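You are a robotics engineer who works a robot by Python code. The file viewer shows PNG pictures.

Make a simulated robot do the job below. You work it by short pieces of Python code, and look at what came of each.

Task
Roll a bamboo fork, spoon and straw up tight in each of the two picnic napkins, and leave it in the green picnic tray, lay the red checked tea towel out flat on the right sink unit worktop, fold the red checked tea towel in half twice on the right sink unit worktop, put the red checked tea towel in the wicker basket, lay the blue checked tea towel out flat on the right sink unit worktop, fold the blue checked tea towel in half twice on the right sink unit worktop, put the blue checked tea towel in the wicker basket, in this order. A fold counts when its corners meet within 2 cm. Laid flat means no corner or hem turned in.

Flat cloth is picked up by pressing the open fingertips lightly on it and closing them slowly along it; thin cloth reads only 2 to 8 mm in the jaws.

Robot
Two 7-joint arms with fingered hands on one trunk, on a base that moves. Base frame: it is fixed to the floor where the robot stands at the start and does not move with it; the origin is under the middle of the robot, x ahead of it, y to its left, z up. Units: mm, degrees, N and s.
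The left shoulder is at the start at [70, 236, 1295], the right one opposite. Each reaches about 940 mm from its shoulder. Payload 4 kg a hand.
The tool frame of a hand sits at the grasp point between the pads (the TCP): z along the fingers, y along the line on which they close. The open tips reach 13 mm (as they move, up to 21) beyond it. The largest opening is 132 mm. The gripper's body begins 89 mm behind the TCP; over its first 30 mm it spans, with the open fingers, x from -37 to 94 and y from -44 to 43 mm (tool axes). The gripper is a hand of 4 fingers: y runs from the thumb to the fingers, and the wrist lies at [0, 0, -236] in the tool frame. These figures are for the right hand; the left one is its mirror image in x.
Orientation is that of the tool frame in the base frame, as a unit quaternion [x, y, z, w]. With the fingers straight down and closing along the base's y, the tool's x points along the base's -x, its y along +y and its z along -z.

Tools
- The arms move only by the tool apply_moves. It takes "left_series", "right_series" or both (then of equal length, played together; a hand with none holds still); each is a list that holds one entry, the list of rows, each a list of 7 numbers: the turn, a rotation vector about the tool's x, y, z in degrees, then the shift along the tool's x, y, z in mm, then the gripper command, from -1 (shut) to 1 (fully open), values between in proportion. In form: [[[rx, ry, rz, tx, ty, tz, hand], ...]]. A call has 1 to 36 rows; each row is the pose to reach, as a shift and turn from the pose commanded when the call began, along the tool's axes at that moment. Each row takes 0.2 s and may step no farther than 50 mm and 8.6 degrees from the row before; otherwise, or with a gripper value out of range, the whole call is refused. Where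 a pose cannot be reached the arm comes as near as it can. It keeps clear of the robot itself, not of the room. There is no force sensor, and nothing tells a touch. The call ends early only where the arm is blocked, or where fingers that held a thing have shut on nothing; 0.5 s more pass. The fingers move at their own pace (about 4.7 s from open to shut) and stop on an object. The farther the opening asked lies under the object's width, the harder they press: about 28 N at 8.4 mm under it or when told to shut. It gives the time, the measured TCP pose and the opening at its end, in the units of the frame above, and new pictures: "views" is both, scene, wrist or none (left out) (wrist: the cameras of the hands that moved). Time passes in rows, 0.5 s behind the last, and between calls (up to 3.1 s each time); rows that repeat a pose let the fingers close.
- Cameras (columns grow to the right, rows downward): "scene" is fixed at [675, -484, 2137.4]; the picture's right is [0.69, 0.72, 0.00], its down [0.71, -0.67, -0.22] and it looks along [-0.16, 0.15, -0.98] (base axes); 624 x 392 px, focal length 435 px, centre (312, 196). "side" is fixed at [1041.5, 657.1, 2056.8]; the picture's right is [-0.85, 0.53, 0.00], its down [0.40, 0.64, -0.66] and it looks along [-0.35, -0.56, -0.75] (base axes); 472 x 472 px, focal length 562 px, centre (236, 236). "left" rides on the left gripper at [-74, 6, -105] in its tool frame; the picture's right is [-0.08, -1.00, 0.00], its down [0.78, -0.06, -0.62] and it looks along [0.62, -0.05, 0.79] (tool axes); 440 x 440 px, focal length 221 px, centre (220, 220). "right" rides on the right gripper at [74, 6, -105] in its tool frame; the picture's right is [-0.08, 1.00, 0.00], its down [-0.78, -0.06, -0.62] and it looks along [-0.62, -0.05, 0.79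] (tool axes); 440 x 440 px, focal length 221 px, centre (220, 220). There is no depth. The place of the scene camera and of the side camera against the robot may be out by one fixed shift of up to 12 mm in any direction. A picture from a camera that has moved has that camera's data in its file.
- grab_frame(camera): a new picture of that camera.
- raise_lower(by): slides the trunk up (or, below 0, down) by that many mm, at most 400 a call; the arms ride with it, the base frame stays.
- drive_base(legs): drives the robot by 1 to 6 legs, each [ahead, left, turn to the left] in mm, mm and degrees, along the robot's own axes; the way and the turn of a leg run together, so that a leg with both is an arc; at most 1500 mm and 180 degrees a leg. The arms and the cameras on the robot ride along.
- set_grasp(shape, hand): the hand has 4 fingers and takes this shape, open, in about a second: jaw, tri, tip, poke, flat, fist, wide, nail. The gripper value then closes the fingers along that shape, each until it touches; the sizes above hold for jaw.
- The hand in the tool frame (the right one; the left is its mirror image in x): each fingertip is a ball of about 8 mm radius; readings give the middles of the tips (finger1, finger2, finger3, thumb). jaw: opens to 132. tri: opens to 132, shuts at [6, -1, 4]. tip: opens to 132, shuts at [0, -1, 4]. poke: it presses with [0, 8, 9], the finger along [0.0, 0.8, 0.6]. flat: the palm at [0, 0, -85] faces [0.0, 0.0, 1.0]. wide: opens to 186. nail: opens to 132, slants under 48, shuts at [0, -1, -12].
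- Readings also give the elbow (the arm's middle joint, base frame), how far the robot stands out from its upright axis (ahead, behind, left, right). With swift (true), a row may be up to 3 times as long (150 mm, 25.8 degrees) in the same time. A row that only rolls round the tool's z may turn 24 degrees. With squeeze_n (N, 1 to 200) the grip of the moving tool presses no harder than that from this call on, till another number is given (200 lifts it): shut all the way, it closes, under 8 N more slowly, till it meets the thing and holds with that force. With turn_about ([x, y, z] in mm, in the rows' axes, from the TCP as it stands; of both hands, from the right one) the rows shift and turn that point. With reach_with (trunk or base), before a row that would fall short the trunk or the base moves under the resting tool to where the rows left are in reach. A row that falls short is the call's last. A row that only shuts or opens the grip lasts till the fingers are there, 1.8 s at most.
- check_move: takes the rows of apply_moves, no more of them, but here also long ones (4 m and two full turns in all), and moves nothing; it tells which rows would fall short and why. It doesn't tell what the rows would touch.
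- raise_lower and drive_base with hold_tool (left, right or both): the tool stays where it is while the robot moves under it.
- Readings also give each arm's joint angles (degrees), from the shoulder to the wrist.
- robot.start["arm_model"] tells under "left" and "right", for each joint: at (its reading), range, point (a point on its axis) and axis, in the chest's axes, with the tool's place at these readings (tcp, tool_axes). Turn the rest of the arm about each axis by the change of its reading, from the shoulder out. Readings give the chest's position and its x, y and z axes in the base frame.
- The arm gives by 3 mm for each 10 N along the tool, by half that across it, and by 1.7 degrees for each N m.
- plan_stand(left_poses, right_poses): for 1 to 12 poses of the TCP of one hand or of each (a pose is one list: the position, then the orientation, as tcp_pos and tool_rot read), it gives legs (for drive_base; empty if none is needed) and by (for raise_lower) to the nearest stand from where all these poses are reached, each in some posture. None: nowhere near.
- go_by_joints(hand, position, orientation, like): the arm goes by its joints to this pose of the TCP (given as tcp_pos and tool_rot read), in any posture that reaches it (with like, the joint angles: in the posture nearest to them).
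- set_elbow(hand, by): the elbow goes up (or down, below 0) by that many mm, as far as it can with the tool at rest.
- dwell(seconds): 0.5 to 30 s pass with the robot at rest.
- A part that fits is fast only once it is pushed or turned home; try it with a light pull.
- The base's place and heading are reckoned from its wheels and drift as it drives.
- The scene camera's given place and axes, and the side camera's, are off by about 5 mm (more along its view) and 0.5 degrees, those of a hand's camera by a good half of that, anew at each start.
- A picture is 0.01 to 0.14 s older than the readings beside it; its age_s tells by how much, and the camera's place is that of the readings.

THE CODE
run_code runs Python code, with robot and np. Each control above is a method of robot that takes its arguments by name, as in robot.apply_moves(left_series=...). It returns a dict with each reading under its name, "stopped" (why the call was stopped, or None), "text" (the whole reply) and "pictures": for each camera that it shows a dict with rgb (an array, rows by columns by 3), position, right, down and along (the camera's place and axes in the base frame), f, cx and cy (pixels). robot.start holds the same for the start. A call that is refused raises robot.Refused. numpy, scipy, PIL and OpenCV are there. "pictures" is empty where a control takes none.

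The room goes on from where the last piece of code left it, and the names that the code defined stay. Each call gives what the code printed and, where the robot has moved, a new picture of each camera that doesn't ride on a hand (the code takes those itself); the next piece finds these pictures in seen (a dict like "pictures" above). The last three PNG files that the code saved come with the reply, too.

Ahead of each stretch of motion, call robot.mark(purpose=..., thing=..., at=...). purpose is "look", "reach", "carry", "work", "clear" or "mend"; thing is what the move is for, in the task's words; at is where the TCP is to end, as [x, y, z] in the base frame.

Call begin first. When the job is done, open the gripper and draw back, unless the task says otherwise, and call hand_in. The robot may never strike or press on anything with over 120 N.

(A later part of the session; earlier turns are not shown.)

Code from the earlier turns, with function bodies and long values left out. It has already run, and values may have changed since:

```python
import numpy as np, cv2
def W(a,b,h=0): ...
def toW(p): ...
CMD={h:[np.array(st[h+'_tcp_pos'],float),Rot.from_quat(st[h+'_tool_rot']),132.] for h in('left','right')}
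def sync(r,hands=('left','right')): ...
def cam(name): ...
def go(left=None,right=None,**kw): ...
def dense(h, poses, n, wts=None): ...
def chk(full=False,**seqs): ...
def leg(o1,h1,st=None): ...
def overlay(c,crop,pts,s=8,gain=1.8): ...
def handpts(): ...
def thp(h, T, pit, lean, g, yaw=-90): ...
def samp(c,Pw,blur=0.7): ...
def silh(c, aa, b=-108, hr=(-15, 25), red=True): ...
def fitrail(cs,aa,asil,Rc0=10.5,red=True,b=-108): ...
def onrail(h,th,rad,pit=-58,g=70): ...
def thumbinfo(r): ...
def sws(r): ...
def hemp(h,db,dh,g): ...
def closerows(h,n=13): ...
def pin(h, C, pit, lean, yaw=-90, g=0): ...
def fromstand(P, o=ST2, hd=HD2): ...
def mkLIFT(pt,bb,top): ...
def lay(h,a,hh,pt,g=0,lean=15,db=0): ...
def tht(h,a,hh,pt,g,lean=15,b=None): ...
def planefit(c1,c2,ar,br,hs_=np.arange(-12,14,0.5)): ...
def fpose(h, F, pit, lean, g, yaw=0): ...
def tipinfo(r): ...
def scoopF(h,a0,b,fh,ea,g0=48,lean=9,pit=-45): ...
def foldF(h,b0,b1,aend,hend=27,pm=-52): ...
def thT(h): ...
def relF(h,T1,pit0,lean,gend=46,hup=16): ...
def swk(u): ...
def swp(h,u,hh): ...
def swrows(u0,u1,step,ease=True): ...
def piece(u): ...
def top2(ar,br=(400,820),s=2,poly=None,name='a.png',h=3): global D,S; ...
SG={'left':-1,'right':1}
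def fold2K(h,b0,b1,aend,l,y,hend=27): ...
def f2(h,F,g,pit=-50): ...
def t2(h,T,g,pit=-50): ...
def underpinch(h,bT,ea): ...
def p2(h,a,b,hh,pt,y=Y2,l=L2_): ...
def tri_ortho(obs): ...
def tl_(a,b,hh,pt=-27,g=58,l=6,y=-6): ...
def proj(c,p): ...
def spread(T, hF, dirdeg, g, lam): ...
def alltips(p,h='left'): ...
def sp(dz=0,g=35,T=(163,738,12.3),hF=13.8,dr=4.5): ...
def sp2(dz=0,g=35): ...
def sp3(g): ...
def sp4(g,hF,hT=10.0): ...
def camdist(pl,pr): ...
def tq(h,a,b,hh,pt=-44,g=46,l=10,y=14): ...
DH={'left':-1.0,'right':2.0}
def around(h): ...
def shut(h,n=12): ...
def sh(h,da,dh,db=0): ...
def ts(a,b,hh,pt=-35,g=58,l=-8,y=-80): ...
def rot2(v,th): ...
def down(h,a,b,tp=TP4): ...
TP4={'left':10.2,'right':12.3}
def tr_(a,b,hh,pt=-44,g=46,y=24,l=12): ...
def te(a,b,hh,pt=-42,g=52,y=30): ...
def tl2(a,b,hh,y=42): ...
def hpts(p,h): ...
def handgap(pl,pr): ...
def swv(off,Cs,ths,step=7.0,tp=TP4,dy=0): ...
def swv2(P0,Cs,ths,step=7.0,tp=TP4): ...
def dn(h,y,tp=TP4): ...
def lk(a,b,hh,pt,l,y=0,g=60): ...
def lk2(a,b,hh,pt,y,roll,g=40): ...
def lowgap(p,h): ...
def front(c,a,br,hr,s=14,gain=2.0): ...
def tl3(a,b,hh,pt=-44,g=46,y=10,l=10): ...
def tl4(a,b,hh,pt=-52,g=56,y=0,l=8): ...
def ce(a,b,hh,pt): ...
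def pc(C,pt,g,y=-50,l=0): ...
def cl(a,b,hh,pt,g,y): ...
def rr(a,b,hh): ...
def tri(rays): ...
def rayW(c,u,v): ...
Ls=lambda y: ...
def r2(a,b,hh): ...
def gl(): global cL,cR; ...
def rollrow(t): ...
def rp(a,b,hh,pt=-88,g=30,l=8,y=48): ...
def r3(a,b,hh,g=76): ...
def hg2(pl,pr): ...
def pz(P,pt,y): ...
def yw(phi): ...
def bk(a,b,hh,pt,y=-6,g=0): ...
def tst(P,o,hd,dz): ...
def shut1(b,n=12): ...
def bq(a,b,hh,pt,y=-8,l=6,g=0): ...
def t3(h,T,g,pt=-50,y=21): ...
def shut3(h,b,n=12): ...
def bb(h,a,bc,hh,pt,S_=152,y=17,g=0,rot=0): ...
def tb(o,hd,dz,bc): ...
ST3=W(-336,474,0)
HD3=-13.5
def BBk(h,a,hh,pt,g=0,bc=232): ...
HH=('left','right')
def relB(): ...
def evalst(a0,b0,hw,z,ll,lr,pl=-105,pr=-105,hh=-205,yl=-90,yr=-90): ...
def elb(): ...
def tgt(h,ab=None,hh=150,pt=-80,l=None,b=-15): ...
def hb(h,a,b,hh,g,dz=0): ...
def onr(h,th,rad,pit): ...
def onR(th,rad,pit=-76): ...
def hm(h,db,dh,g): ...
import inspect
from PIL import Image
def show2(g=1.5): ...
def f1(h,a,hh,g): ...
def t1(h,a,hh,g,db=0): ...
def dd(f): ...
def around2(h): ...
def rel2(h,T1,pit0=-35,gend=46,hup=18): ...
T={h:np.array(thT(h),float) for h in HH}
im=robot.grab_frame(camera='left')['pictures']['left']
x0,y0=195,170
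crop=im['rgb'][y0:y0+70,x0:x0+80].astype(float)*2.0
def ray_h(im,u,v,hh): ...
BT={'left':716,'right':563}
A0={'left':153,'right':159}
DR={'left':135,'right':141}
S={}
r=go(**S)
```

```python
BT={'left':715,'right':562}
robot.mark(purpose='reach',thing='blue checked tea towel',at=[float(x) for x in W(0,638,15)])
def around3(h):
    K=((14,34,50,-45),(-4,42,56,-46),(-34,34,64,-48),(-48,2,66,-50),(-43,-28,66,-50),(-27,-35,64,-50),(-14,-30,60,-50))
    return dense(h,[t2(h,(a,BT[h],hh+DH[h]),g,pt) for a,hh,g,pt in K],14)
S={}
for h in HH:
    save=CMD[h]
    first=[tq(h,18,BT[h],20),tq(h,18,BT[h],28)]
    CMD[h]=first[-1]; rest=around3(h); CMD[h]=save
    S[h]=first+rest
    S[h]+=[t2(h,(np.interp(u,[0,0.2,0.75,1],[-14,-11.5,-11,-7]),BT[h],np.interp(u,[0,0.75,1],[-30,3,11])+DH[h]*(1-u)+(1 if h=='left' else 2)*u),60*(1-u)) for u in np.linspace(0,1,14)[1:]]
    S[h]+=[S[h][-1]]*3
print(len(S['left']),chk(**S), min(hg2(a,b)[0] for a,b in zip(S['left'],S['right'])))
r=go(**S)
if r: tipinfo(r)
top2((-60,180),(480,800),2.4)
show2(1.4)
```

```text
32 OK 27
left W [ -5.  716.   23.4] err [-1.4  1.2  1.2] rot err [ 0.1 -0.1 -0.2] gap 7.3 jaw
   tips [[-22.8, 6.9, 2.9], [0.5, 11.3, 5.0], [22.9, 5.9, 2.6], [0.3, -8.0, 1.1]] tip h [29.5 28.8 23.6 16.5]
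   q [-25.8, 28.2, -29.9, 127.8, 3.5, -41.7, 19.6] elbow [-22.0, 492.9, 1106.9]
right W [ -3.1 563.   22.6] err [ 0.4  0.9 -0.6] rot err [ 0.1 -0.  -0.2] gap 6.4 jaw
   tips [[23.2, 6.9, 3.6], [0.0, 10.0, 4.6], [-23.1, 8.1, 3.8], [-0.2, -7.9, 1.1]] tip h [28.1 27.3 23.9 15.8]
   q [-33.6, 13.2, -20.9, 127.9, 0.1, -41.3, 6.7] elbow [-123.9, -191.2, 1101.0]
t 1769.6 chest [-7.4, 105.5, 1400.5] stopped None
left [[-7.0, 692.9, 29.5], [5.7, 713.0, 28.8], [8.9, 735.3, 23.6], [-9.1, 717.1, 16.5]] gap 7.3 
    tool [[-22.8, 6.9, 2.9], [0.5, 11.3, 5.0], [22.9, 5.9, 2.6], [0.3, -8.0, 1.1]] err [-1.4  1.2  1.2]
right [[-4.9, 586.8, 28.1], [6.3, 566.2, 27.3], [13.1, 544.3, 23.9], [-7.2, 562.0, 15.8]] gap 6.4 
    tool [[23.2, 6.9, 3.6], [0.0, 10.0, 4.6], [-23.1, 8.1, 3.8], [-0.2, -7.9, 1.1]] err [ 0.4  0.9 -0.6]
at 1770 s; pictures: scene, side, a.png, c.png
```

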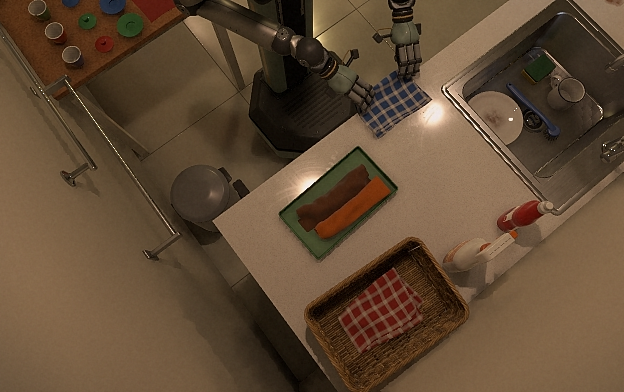

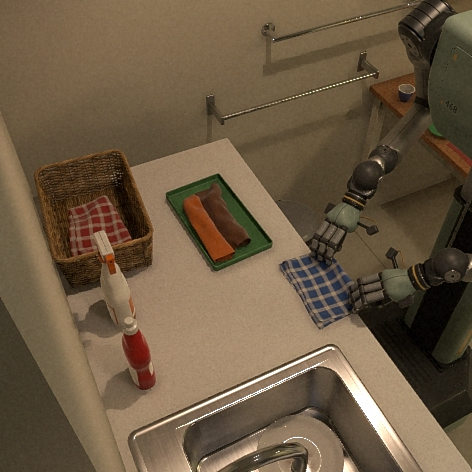

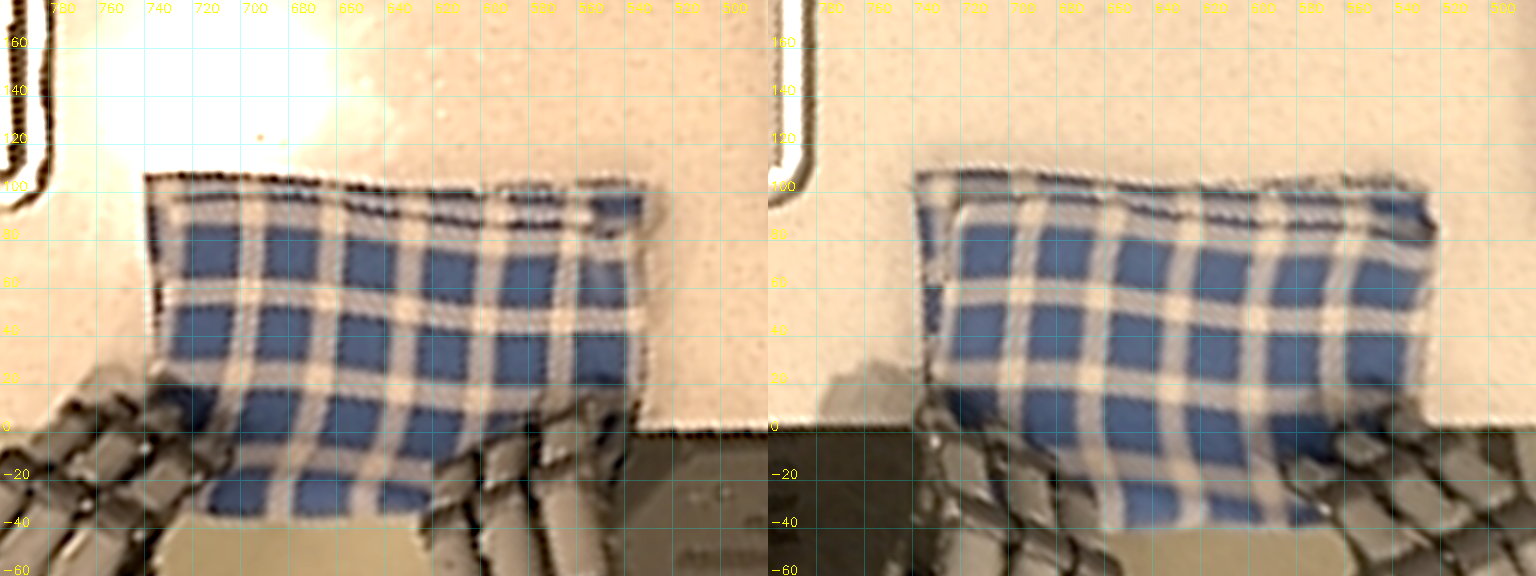

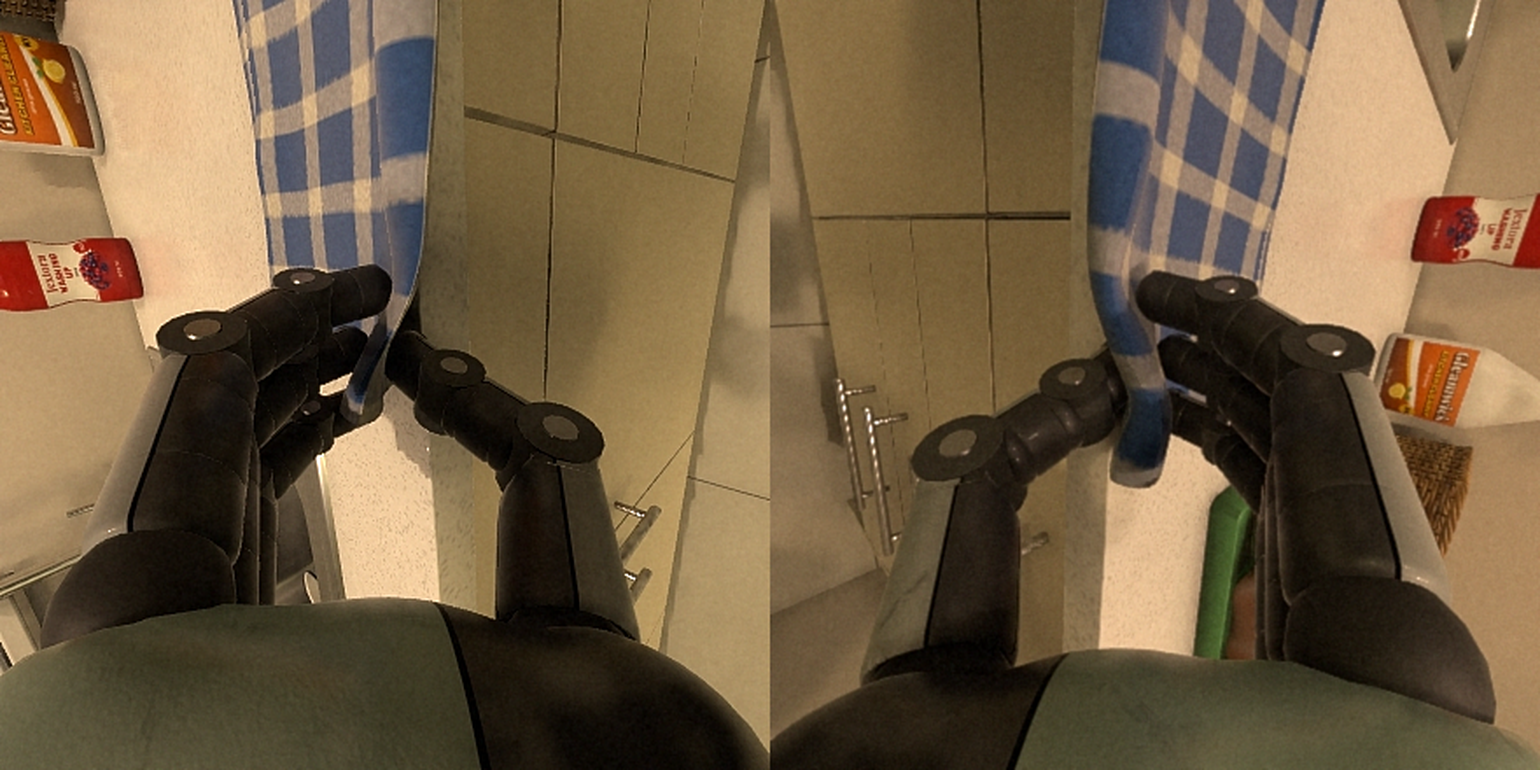

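```python
robot.mark(purpose='carry',thing='blue checked tea towel',at=[float(x) for x in W(522,232,325)])
S={h:dense(h,[bb(h,8,639.5,38,-50,153,14),bb(h,42,639.5,86,-54,153,15),bb(h,88,640,150,-58,153,16),bb(h,170,640,215,-62,153,17)],20) for h in HH}
print(chk(**S), min(hg2(a,b)[0] for a,b in zip(S['left'],S['right'])))
r=go(**S)
if r:
    print(leg(ST3,HD3))
    r=robot.drive_base(legs=[leg(ST3,HD3)]); sync(r)
    for h in HH: CMD[h]=list(CMD[h]); CMD[h][2]=0
    print(r['stopped'], [toW(CMD[h][0]).round(0) for h in HH])
    S={h:dense(h,[bb(h,300,365,290,-66,153,17,0,-7),bb(h,420,280,335,-60,153,17,0,-6),BBk(h,522,325,-52)],22) for h in HH}
    print(chk(**S), min(hg2(a,b)[0] for a,b in zip(S['left'],S['right'])))
    if r['stopped'] is None: r=go(**S)
show2(1.4)
```

```text
OK 42
left W [166.  718.4 218.6] err [-1.   0.2  0.6] rot err [ 0.2 -0.3 -0.1] gap 6.6 jaw
   tips [[-23.1, 7.6, 2.9], [0.5, 11.3, 5.0], [22.9, 5.9, 2.6], [0.3, -8.0, 1.1]] tip h [225.9 226.2 220.6 211. ]
   q [10.7, 29.2, -19.6, 128.1, -40.6, -50.1, 62.1] elbow [176.0, 487.9, 1103.1]
right W [167.8 563.1 220.3] err [0.9 1.4 0.3] rot err [-0.1  0.   0.2] gap 5.9 jaw
   tips [[23.7, 7.3, 3.3], [0.0, 10.0, 4.6], [-23.1, 6.6, 3.0], [-0.2, -7.9, 1.1]] tip h [227.2 227.  222.8 212.8]
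   q [3.7, 15.3, -9.6, 129.5, -43.7, -56.3, 50.5] elbow [91.0, -225.0, 1067.0]
t 1774.1 chest [-4.1, 105.2, 1400.7] stopped None
[75.5, -151.7, -9.4]
None [array([239., 467., 219.]), array([215., 314., 220.])]
OK 55
left W [526.8 308.1 328.5] err [ 0.5 -1.9 -0. ] rot err [0.2 0.2 0. ] gap 6.6 jaw
   tips [[-22.8, 7.3, 4.3], [0.5, 11.3, 5.0], [22.9, 5.9, 2.6], [0.3, -8.0, 1.1]] tip h [334.  334.3 329.1 321.5]
   q [71.3, -3.1, -29.1, 43.8, -39.2, -46.3, 52.7] elbow [483.9, 43.9, 1316.0]
right W [514.7 153.6 329.8] err [ 2.  -0.8 -0.7] rot err [0.1 0.1 0.3] gap 5.9 jaw
   tips [[22.7, 7.1, 3.8], [0.0, 10.0, 4.6], [-23.1, 6.6, 3.0], [-0.2, -7.9, 1.1]] tip h [335.6 334.9 330.6 322.9]
   q [73.4, 15.9, -13.3, 36.5, -60.4, -35.7, 40.2] elbow [355.0, -464.9, 1334.0]
t 1781.3 chest [48.5, -59.7, 1400.7] stopped None
at 1782 s; pictures: scene, side, c.png
```

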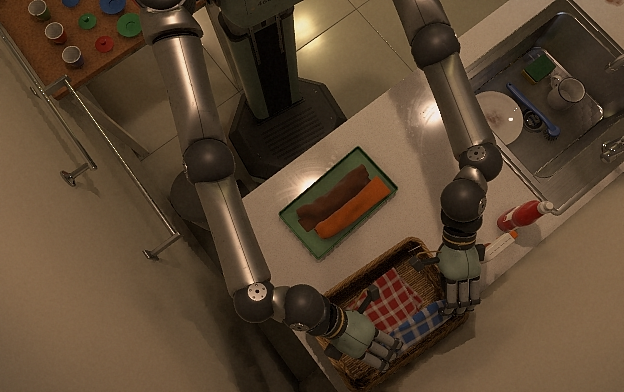

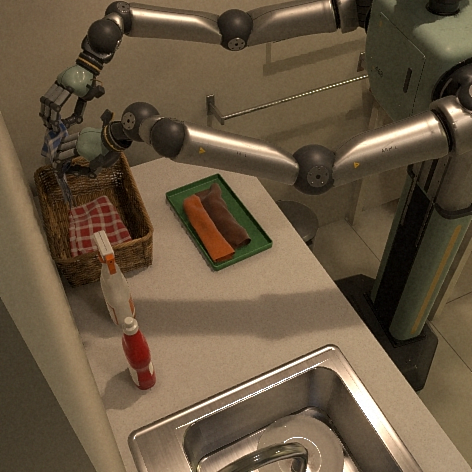

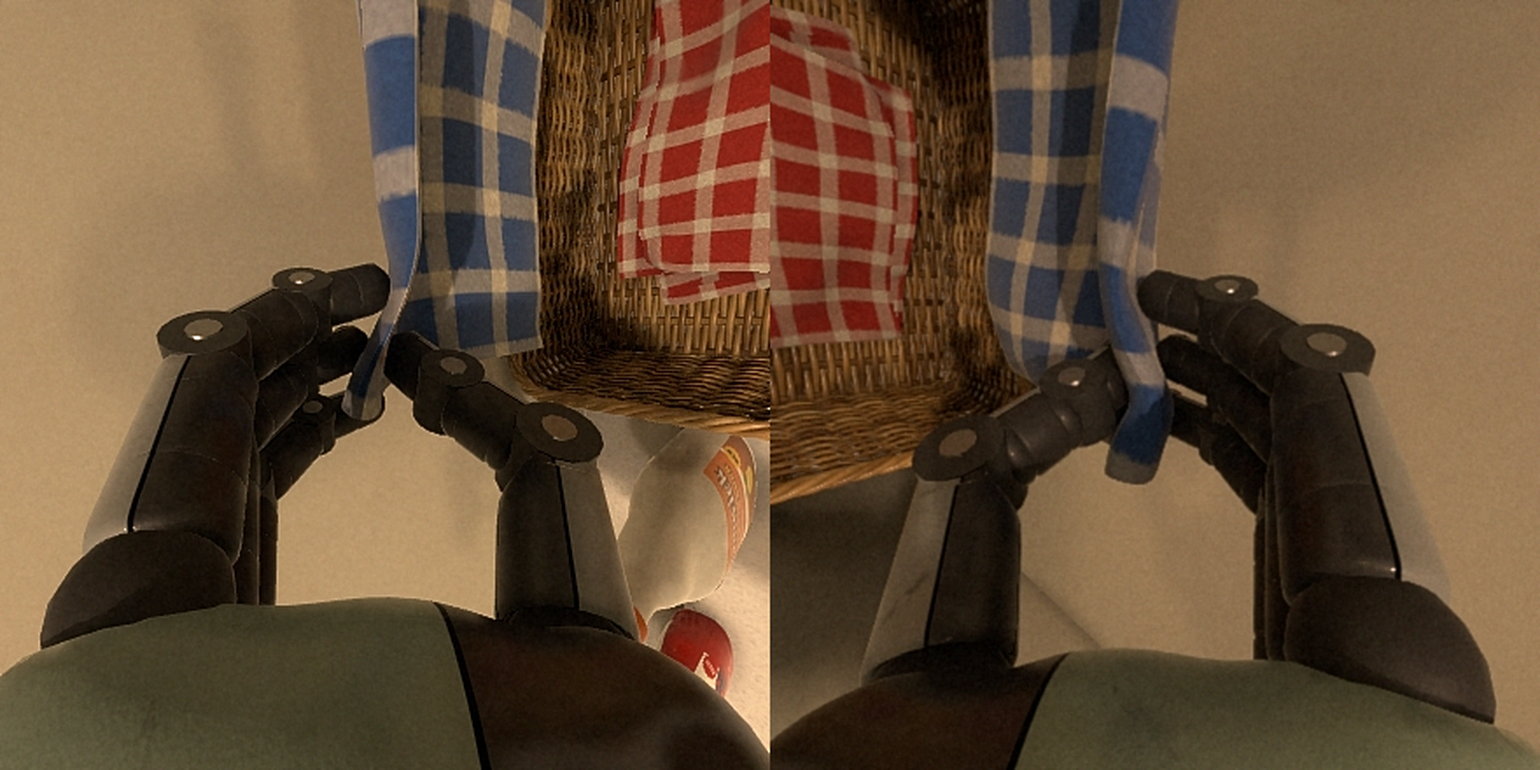

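```python
iL=robot.grab_frame(camera='left')['pictures']['left']; iR=robot.grab_frame(camera='right')['pictures']['right']
k=1.75
print('left rim inner',[ray_h(iL,u/k,v/k,150).tolist() for u,v in ((524,362),(545,390),(600,401),(700,412),(765,418))])
print('right rim inner',[ray_h(iR,(u-770)/k,v/k,150).tolist() for u,v in ((775,488),(850,468),(920,450),(1000,415),(1030,390))])
print('red corners',[ray_h(iL,u/k,v/k,18).tolist() for u,v in ((619,276),(668,303),(642,262))],[ray_h(iR,(u-770)/k,v/k,18).tolist() for u,v in ((899,338),(775,343))])
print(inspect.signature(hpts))
for (a,hh,pt) in ((538,150,-50),(539,127,-47),(527,110,-43),(508,93,-38),(490,78,-32)):
    o=[]
    for h in HH:
        P=hpts(BBk(h,a,hh,pt),h)
        Q=np.array([np.r_[np.ravel(p[0]),p[1]] if isinstance(p,(tuple,list)) and len(p)==2 else np.ravel(p) for p in P],float)
        if a==538 and h=='left': print(Q[:3].round(0), Q.shape)
        w=Q[:,:3] if abs(Q[:,2]).max()<600 else np.array([toW(q) for q in Q[:,:3]])
        rr=Q[:,3] if Q.shape[1]>3 else 0*Q[:,0]
        m=w[:,2]-rr<155
        o.append((h,round((w[m,1]+rr[m]).max()) if h=='left' else round((w[m,1]-rr[m]).min()), round((w[m,0]-rr[m]).min()),round((w[m,0]+rr[m]).max())))
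    print(a,hh,o)
```

```text
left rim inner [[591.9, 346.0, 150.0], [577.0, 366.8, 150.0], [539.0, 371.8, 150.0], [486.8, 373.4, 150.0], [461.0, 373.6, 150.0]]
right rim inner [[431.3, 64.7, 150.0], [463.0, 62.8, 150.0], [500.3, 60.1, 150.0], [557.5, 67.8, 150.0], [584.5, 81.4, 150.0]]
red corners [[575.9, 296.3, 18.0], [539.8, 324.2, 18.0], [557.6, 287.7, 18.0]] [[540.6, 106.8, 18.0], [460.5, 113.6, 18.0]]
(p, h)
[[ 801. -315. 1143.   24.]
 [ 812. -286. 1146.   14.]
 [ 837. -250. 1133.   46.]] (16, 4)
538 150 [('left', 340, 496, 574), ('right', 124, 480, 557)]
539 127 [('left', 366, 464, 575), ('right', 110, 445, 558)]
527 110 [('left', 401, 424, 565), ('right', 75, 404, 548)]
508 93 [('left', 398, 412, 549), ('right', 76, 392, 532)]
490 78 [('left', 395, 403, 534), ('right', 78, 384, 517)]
at 1783 s; pictures: none, as the robot has not moved
```

```python
def clr(p,h):
    Q=np.array([np.r_[np.ravel(q[0]),q[1]] if isinstance(q,(tuple,list)) and len(q)==2 else np.ravel(q) for q in hpts(p,h)],float)
    w=np.array([toW(q) for q in Q[:,:3]]); rr=Q[:,3]
    dz=np.maximum(0,w[:,2]-150)
    side=np.hypot(np.maximum(0,(373-w[:,1]) if h=='left' else (w[:,1]-62)),dz)-rr
    near=np.hypot(np.maximum(0,w[:,0]-388),dz)-rr
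    return round(side.min()),round(near.min())
BC=213
for (a,hh,pt) in ((538,150,-50),(539,127,-47),(527,110,-43),(508,93,-38),(492,80,-32)):
    print(a,hh,[clr(BBk(h,a,hh,pt,0,BC),h) for h in HH])
robot.mark(purpose='carry',thing='blue checked tea towel',at=[float(x) for x in W(492,BC,80)])
S={h:dense(h,[BBk(h,528,312,-51,0,BC)],4) for h in HH}
print(chk(**S))
r=go(**S)
if r:
    r=robot.raise_lower(by=-145); sync(r)
    for h in HH: CMD[h]=list(CMD[h]); CMD[h][2]=0
    print(r['stopped'], [toW(CMD[h][0]).round(0) for h in HH])
    S={h:dense(h,[BBk(h,537,148,-50,0,BC),BBk(h,538,134,-48,0,BC)],6) for h in HH}
    print(chk(**S))
    r=go(**S)
show2(1.8)
```

```text
538 150 [(32, 66), (36, 53)]
539 127 [(19, 59), (22, 43)]
527 110 [(11, 47), (14, 31)]
508 93 [(5, 32), (8, 15)]
492 80 [(5, 23), (5, 6)]
OK
left W [532.9 289.1 315.4] err [ 0.6 -1.8 -0.2] rot err [-0.2  0.   0.2] gap 6.6 jaw
   tips [[-22.8, 7.3, 4.3], [0.5, 11.3, 5.0], [22.9, 5.9, 2.6], [0.3, -8.0, 1.1]] tip h [320.9 321.1 316.  308.5]
   q [74.1, -6.5, -30.1, 34.8, -35.3, -42.6, 49.2] elbow [480.0, 24.0, 1333.0]
right W [520.9 134.7 316.8] err [ 2.2 -0.8 -0.8] rot err [-0.  -0.1 -0.1] gap 5.9 jaw
   tips [[22.7, 7.1, 3.8], [0.0, 10.0, 4.6], [-23.1, 6.6, 3.0], [-0.2, -7.9, 1.1]] tip h [322.4 321.7 317.6 310. ]
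   q [76.9, 15.8, -14.1, 26.8, -57.9, -33.1, 33.8] elbow [359.0, -464.9, 1354.8]
t 1784.1 chest [48.1, -59.7, 1400.7] stopped None
None [array([532., 290., 171.]), array([520., 135., 173.])]
OK
left W [546.5 290.1 136.5] err [ 4.  -0.8 -1.2] rot err [ 0.2  0.1 -0.5] gap 6.6 jaw
   tips [[-22.8, 7.3, 4.3], [0.5, 11.3, 5.0], [22.9, 5.9, 2.6], [0.3, -8.0, 1.1]] tip h [141.8 141.5 136.4 129.8]
   q [81.9, -13.5, -20.0, 9.7, -25.1, -36.7, 31.4] elbow [469.8, -11.1, 1239.0]
right W [531.9 134.6 138.2] err [ 3.  -0.9 -1.5] rot err [ 0.3  0.2 -0.1] gap 5.9 jaw
   tips [[22.7, 7.1, 3.8], [0.0, 10.0, 4.6], [-23.1, 6.6, 3.0], [-0.2, -7.9, 1.1]] tip h [143.6 142.6 138.4 131.6]
   q [82.4, 10.7, 3.4, 6.7, -42.5, -42.0, 6.2] elbow [371.0, -446.0, 1243.0]
t 1788.3 chest [47.6, -59.2, 1256.9] stopped None
at 1789 s; pictures: scene, side, c.png
```

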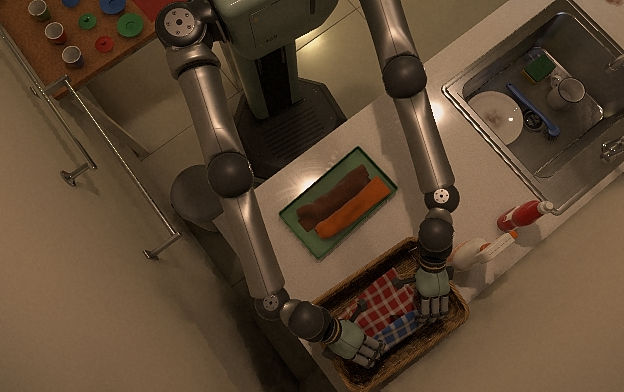

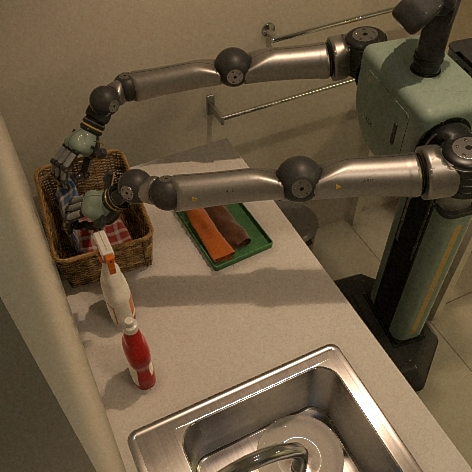

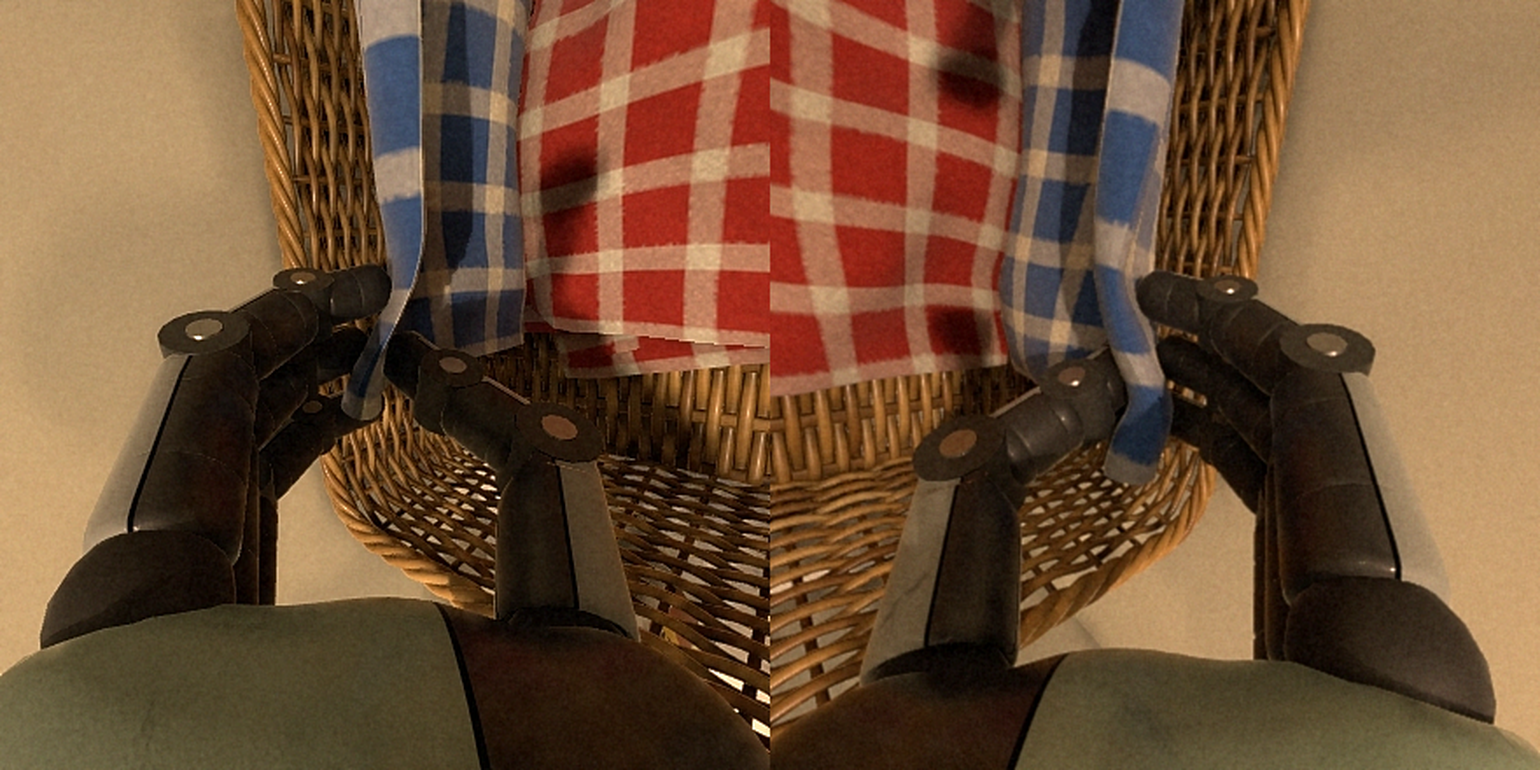

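```python
S={h:dense(h,[BBk(h,531,119,-45,0,BC),BBk(h,513,99,-39,0,BC),BBk(h,493,82,-33,0,BC)],12) for h in HH}
print(chk(**S))
r=go(**S)
if r: tipinfo(r)
show2(1.8)
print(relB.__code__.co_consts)
S=relB(); print(chk(**S))
for i in range(0,16,3): print([clr(S[h][i],h) for h in HH])
```

```text
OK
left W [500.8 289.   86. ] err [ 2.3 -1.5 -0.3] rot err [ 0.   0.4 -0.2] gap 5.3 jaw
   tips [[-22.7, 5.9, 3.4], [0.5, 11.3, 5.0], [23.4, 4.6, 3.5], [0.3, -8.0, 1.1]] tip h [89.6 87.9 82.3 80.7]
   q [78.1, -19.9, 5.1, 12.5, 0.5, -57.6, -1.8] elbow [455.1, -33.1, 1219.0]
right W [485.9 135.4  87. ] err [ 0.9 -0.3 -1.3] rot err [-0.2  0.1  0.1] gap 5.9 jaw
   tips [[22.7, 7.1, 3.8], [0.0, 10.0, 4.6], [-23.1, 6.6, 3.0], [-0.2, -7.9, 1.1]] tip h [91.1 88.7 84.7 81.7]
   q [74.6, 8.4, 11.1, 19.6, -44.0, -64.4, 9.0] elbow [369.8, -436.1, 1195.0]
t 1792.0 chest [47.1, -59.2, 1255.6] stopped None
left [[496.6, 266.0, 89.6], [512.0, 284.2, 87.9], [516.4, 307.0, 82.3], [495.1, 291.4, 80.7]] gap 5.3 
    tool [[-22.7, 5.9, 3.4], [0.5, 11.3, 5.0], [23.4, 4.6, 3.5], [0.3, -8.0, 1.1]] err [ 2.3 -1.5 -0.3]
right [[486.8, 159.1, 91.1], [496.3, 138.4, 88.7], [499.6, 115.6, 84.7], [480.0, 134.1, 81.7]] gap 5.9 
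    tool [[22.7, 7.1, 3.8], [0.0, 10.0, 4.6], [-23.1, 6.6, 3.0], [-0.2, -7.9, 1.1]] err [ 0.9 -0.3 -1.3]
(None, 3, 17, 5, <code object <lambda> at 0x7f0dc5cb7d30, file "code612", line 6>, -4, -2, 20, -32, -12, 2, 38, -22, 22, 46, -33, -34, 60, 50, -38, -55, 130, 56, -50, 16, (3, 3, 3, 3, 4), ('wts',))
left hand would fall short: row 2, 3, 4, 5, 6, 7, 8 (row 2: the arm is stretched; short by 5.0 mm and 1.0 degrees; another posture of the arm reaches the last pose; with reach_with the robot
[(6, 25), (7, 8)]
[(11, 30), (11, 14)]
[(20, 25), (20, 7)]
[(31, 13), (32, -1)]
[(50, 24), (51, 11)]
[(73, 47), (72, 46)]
at 1792 s; pictures: scene, side, c.png
```

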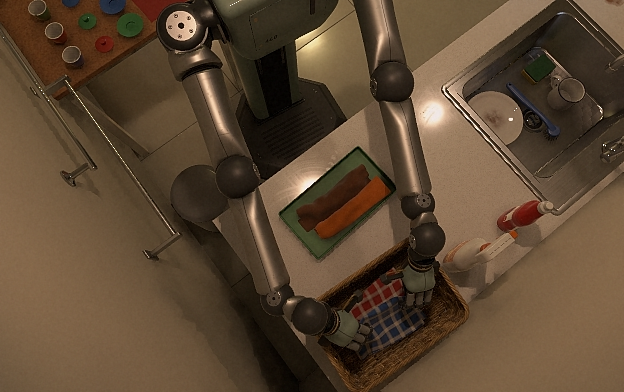

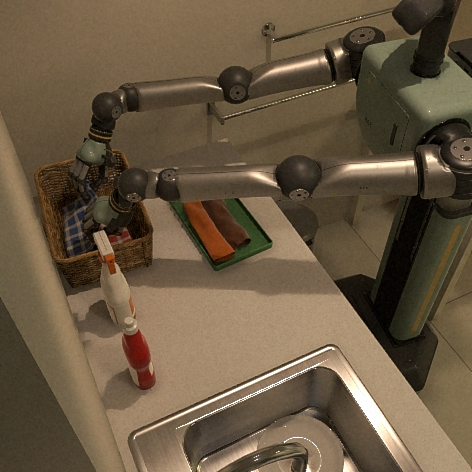

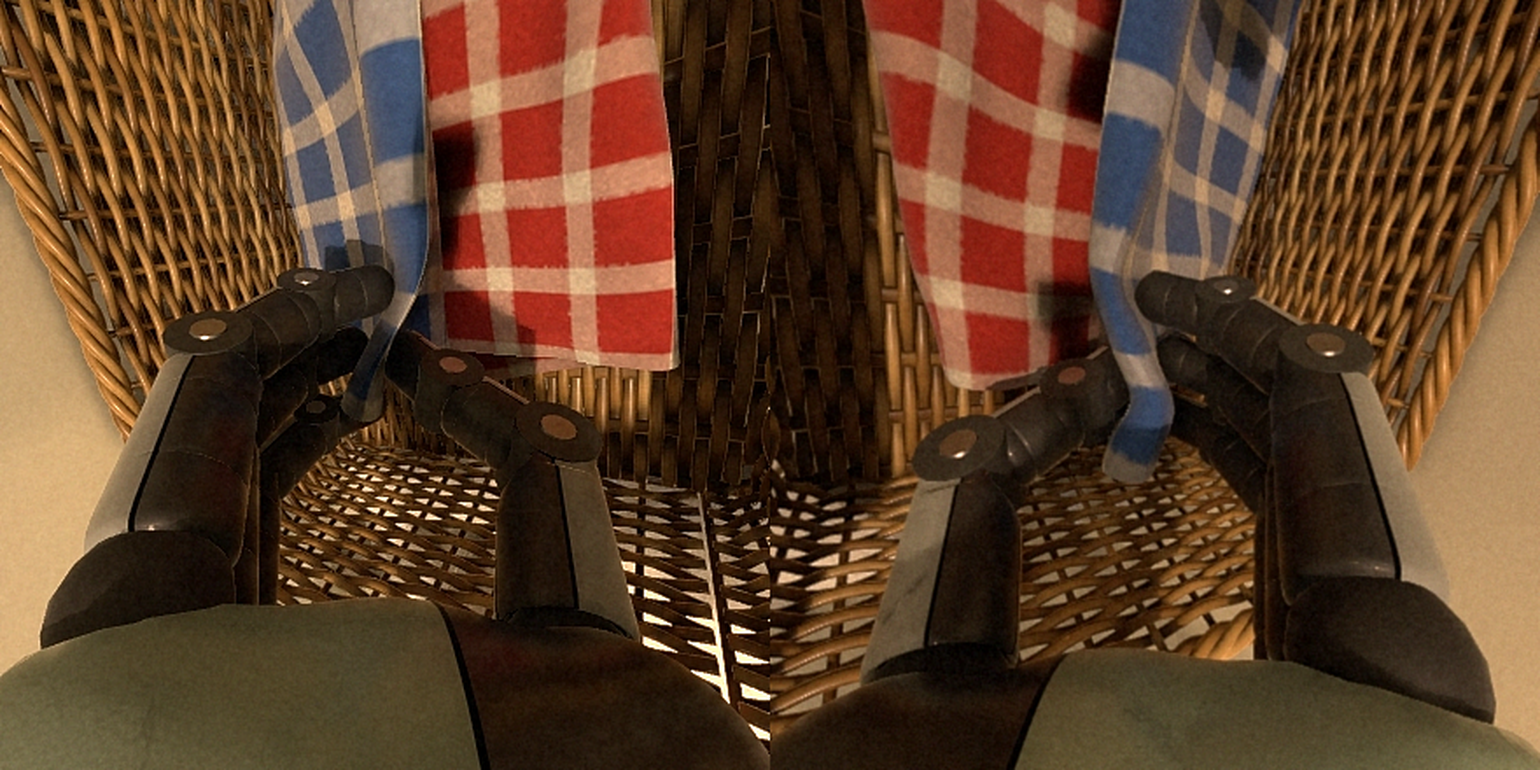

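```python
robot.mark(purpose='clear',thing='blue checked tea towel',at=[float(x) for x in W(450,BC,210)])
TT={h:np.array(alltips(CMD[h],h)[3]) for h in HH}
def fr(h,da,dh,g,pt): return thp(h,TT[h]+[da,0,dh],pt,10,g,SG[h]*17-5)
S={'left':dense('left',[fr('left',-11,-5,20,-33),fr('left',-22,-7,36,-33),fr('left',-33,-4,46,-33)],10),
   'right':dense('right',[fr('right',-8,-5,20,-33),fr('right',-16,-7,36,-32),fr('right',-25,-5,46,-31)],10)}
print(chk(**S))
for i in (0,3,6,9): print([clr(S[h][i],h) for h in HH])
r=go(**S)
if r: tipinfo(r)
show2(1.8)
```

```text
OK
[(5, 22), (6, 6)]
[(7, 20), (7, 6)]
[(10, 17), (10, 6)]
[(15, 6), (15, -3)]
left W [482.4 283.6  94.5] err [-1.   0.3 -0.3] rot err [ 0.1 -0.  -0.5] gap 44.4 jaw
   tips [[-22.6, 31.1, 5.1], [-0.1, 30.8, 6.6], [22.8, 31.4, 6.1], [0.2, -31.5, 3.6]] tip h [110.5 105.7 103.   74.4]
   q [67.5, -21.6, 1.1, 33.0, 1.7, -68.2, -1.7] elbow [437.1, -40.1, 1161.0]
right W [480.8 139.   93.9] err [ 1.3 -0.9 -1. ] rot err [-0.3  0.3 -0.1] gap 45.3 jaw
   tips [[23.0, 31.7, 4.9], [0.4, 31.3, 5.0], [-22.8, 30.1, 5.2], [0.3, -32.5, 4.1]] tip h [109.8 106.  101.7  73.6]
   q [75.9, 8.1, 11.1, 18.9, -45.0, -66.8, 10.6] elbow [371.9, -435.2, 1202.1]
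t 1795.2 chest [47.0, -59.1, 1255.6] stopped None
left [[498.8, 252.3, 110.5], [509.3, 271.6, 105.7], [519.9, 291.8, 103.0], [459.4, 292.1, 74.4]] gap 44.4 
    tool [[-22.6, 31.1, 5.1], [-0.1, 30.8, 6.6], [22.8, 31.4, 6.1], [0.2, -31.5, 3.6]] err [-1.   0.3 -0.3]
right [[502.7, 167.7, 109.8], [509.1, 146.3, 106.0], [515.1, 124.3, 101.7], [455.5, 134.6, 73.6]] gap 45.3 
    tool [[23.0, 31.7, 4.9], [0.4, 31.3, 5.0], [-22.8, 30.1, 5.2], [0.3, -32.5, 4.1]] err [ 1.3 -0.9 -1. ]
at 1795 s; pictures: scene, side, c.png
```

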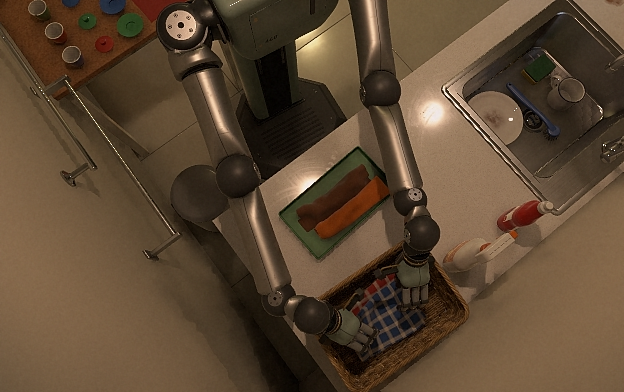

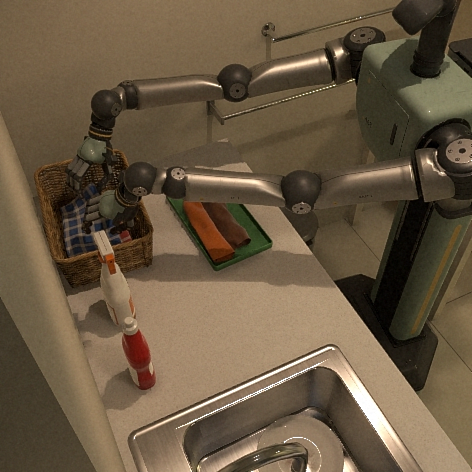

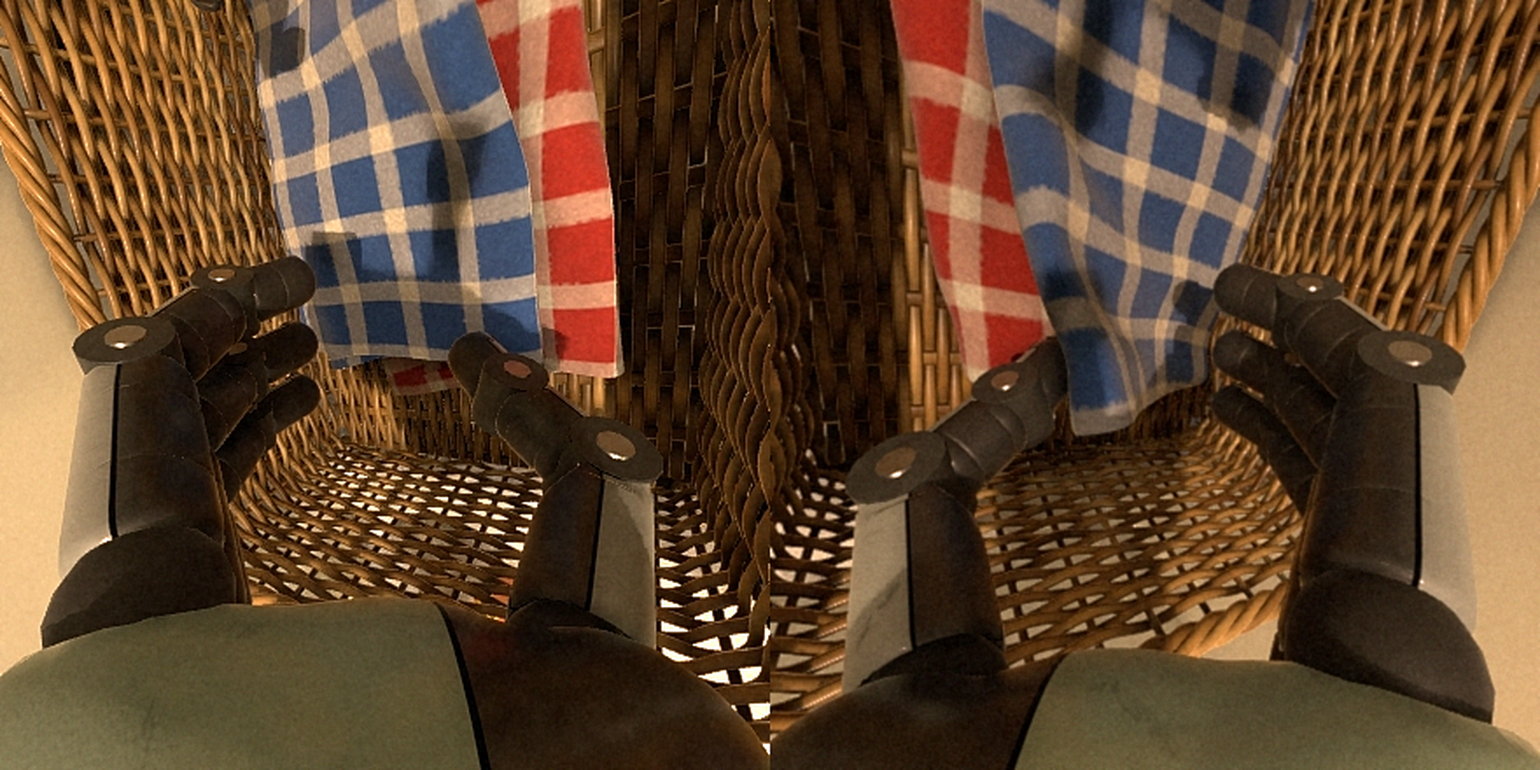

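```python
S={'left':dense('left',[fr('left',-34,8,46,-33),fr('left',-36,28,48,-34),fr('left',-40,62,50,-38)],10),
   'right':dense('right',[fr('right',-33,4,46,-28),fr('right',-39,22,48,-28),fr('right',-42,62,50,-33)],10)}
print(chk(**S))
for i in (0,1,2,3,6,9): print([clr(S[h][i],h) for h in HH])
r=go(**S)
if r: tipinfo(r)
show2(1.8)
```

```text
OK
[(19, 5), (19, -7)]
[(23, 5), (24, -9)]
[(28, 4), (29, -12)]
[(30, 3), (32, -12)]
[(33, 7), (37, 6)]
[(40, 19), (46, 5)]
left W [475.3 284.2 163.9] err [-0.8  0.7 -0.3] rot err [ 0.1  0.1 -0.2] gap 48.2 jaw
   tips [[-23.0, 33.2, 5.1], [0.5, 32.5, 5.7], [22.5, 32.3, 6.4], [0.0, -33.7, 3.5]] tip h [183.4 179.3 175.6 140.5]
   q [64.3, -21.6, -2.1, 48.2, -1.1, -75.6, 1.7] elbow [430.0, -40.0, 1144.0]
right W [460.8 140.4 163.6] err [-2.7  0.3 -0.3] rot err [-0.2 -0.1  0. ] gap 49.7 jaw
   tips [[23.4, 32.6, 5.1], [0.5, 33.2, 5.0], [-23.5, 32.7, 4.9], [0.9, -33.8, 4.4]] tip h [180.6 177.7 174.1 141.6]
   q [75.8, 8.1, 15.6, 30.6, -64.5, -75.3, 29.4] elbow [370.8, -436.9, 1201.0]
t 1798.4 chest [46.9, -59.2, 1256.0] stopped None
left [[491.5, 252.3, 183.4], [502.2, 272.9, 179.3], [512.6, 291.9, 175.6], [452.3, 292.7, 140.5]] gap 48.2 
    tool [[-23.0, 33.2, 5.1], [0.5, 32.5, 5.7], [22.5, 32.3, 6.4], [0.0, -33.7, 3.5]] err [-0.8  0.7 -0.3]
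right [[483.0, 169.5, 180.6], [490.3, 148.0, 177.7], [496.9, 125.2, 174.1], [435.0, 136.6, 141.6]] gap 49.7 
    tool [[23.4, 32.6, 5.1], [0.5, 33.2, 5.0], [-23.5, 32.7, 4.9], [0.9, -33.8, 4.4]] err [-2.7  0.3 -0.3]
at 1798 s; pictures: scene, side, c.png
```

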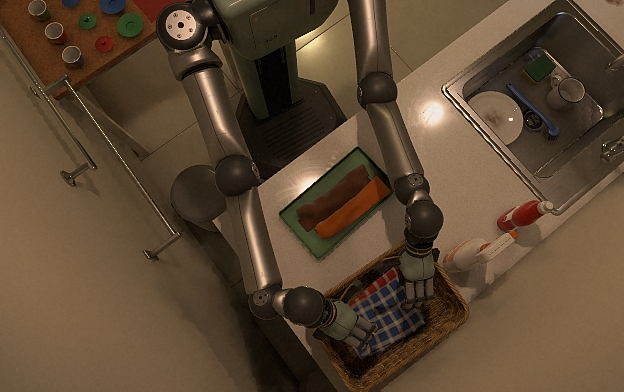

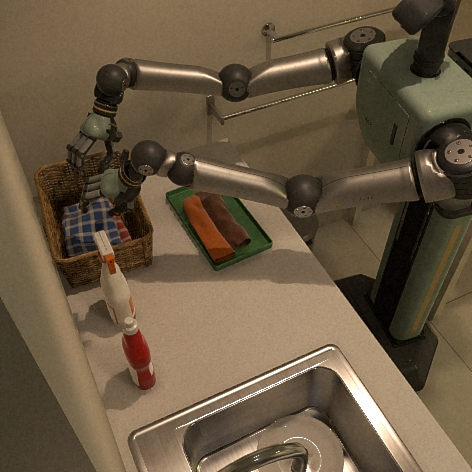

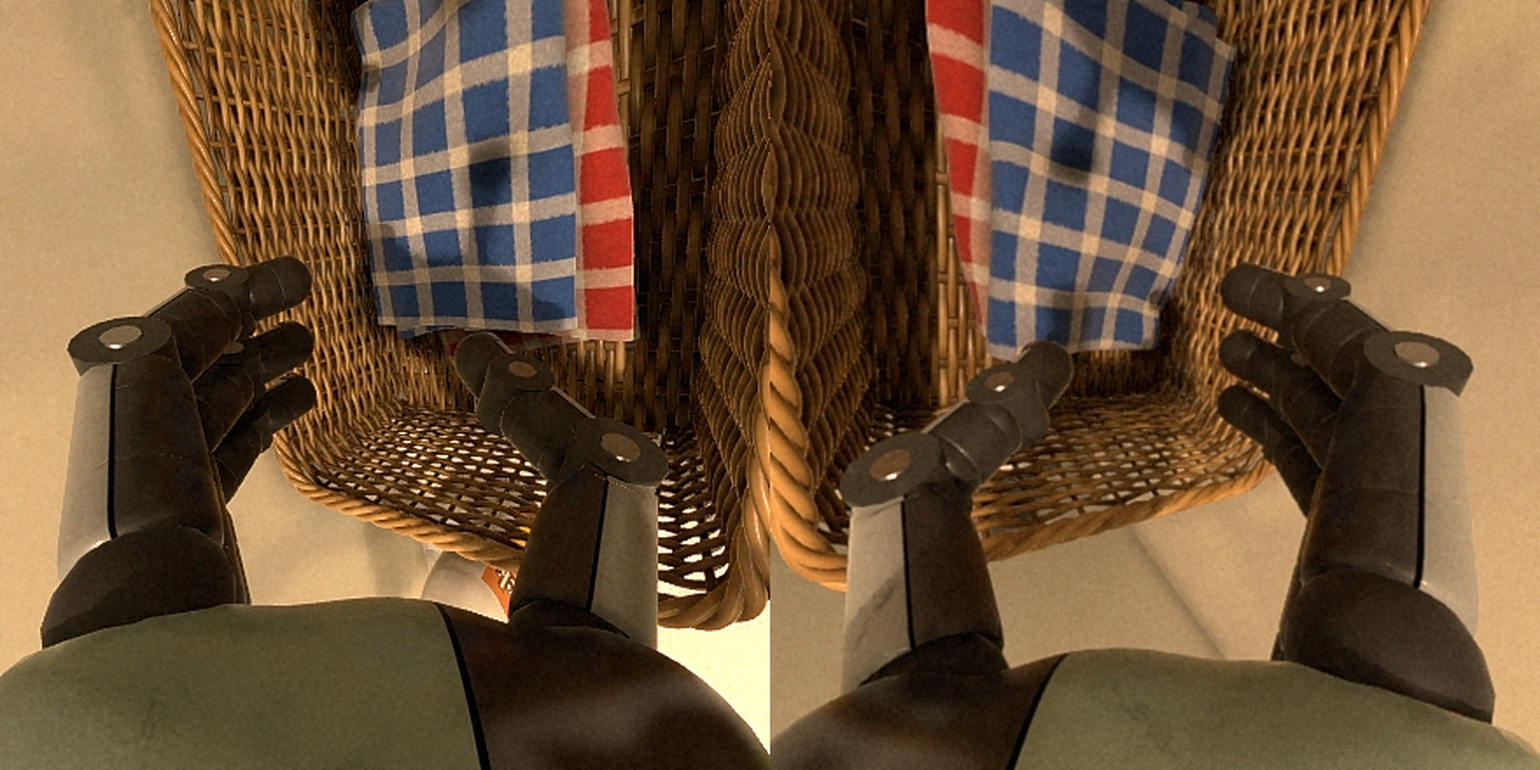

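```python
robot.mark(purpose='clear',thing='blue checked tea towel',at=[float(x) for x in W(330,260,330)])
r=robot.raise_lower(by=145); sync(r)
for h in HH: CMD[h]=list(CMD[h]); CMD[h][2]=50
print(r['stopped'], [toW(CMD[h][0]).round(0) for h in HH])
S={h:dense(h,[bb(h,410,230,325,-50,165,17,80,-6),bb(h,330,255,330,-62,190,14,110,-7)],12) for h in HH}
c=chk(**S); print(c)
if c=='OK': r=go(**S)
top2((340,640),(20,420),2,h=25)
```

```text
None [array([476., 284., 308.]), array([462., 140., 308.])]
right hand would fall short: row 8, 9, 10, 11, 12 (row 8: the arm would meet the robot's body; short by 16.0 mm and 3.0 degrees; another posture of the arm reaches the last pose; with reach_
at 1801 s; pictures: scene, side, a.png
```

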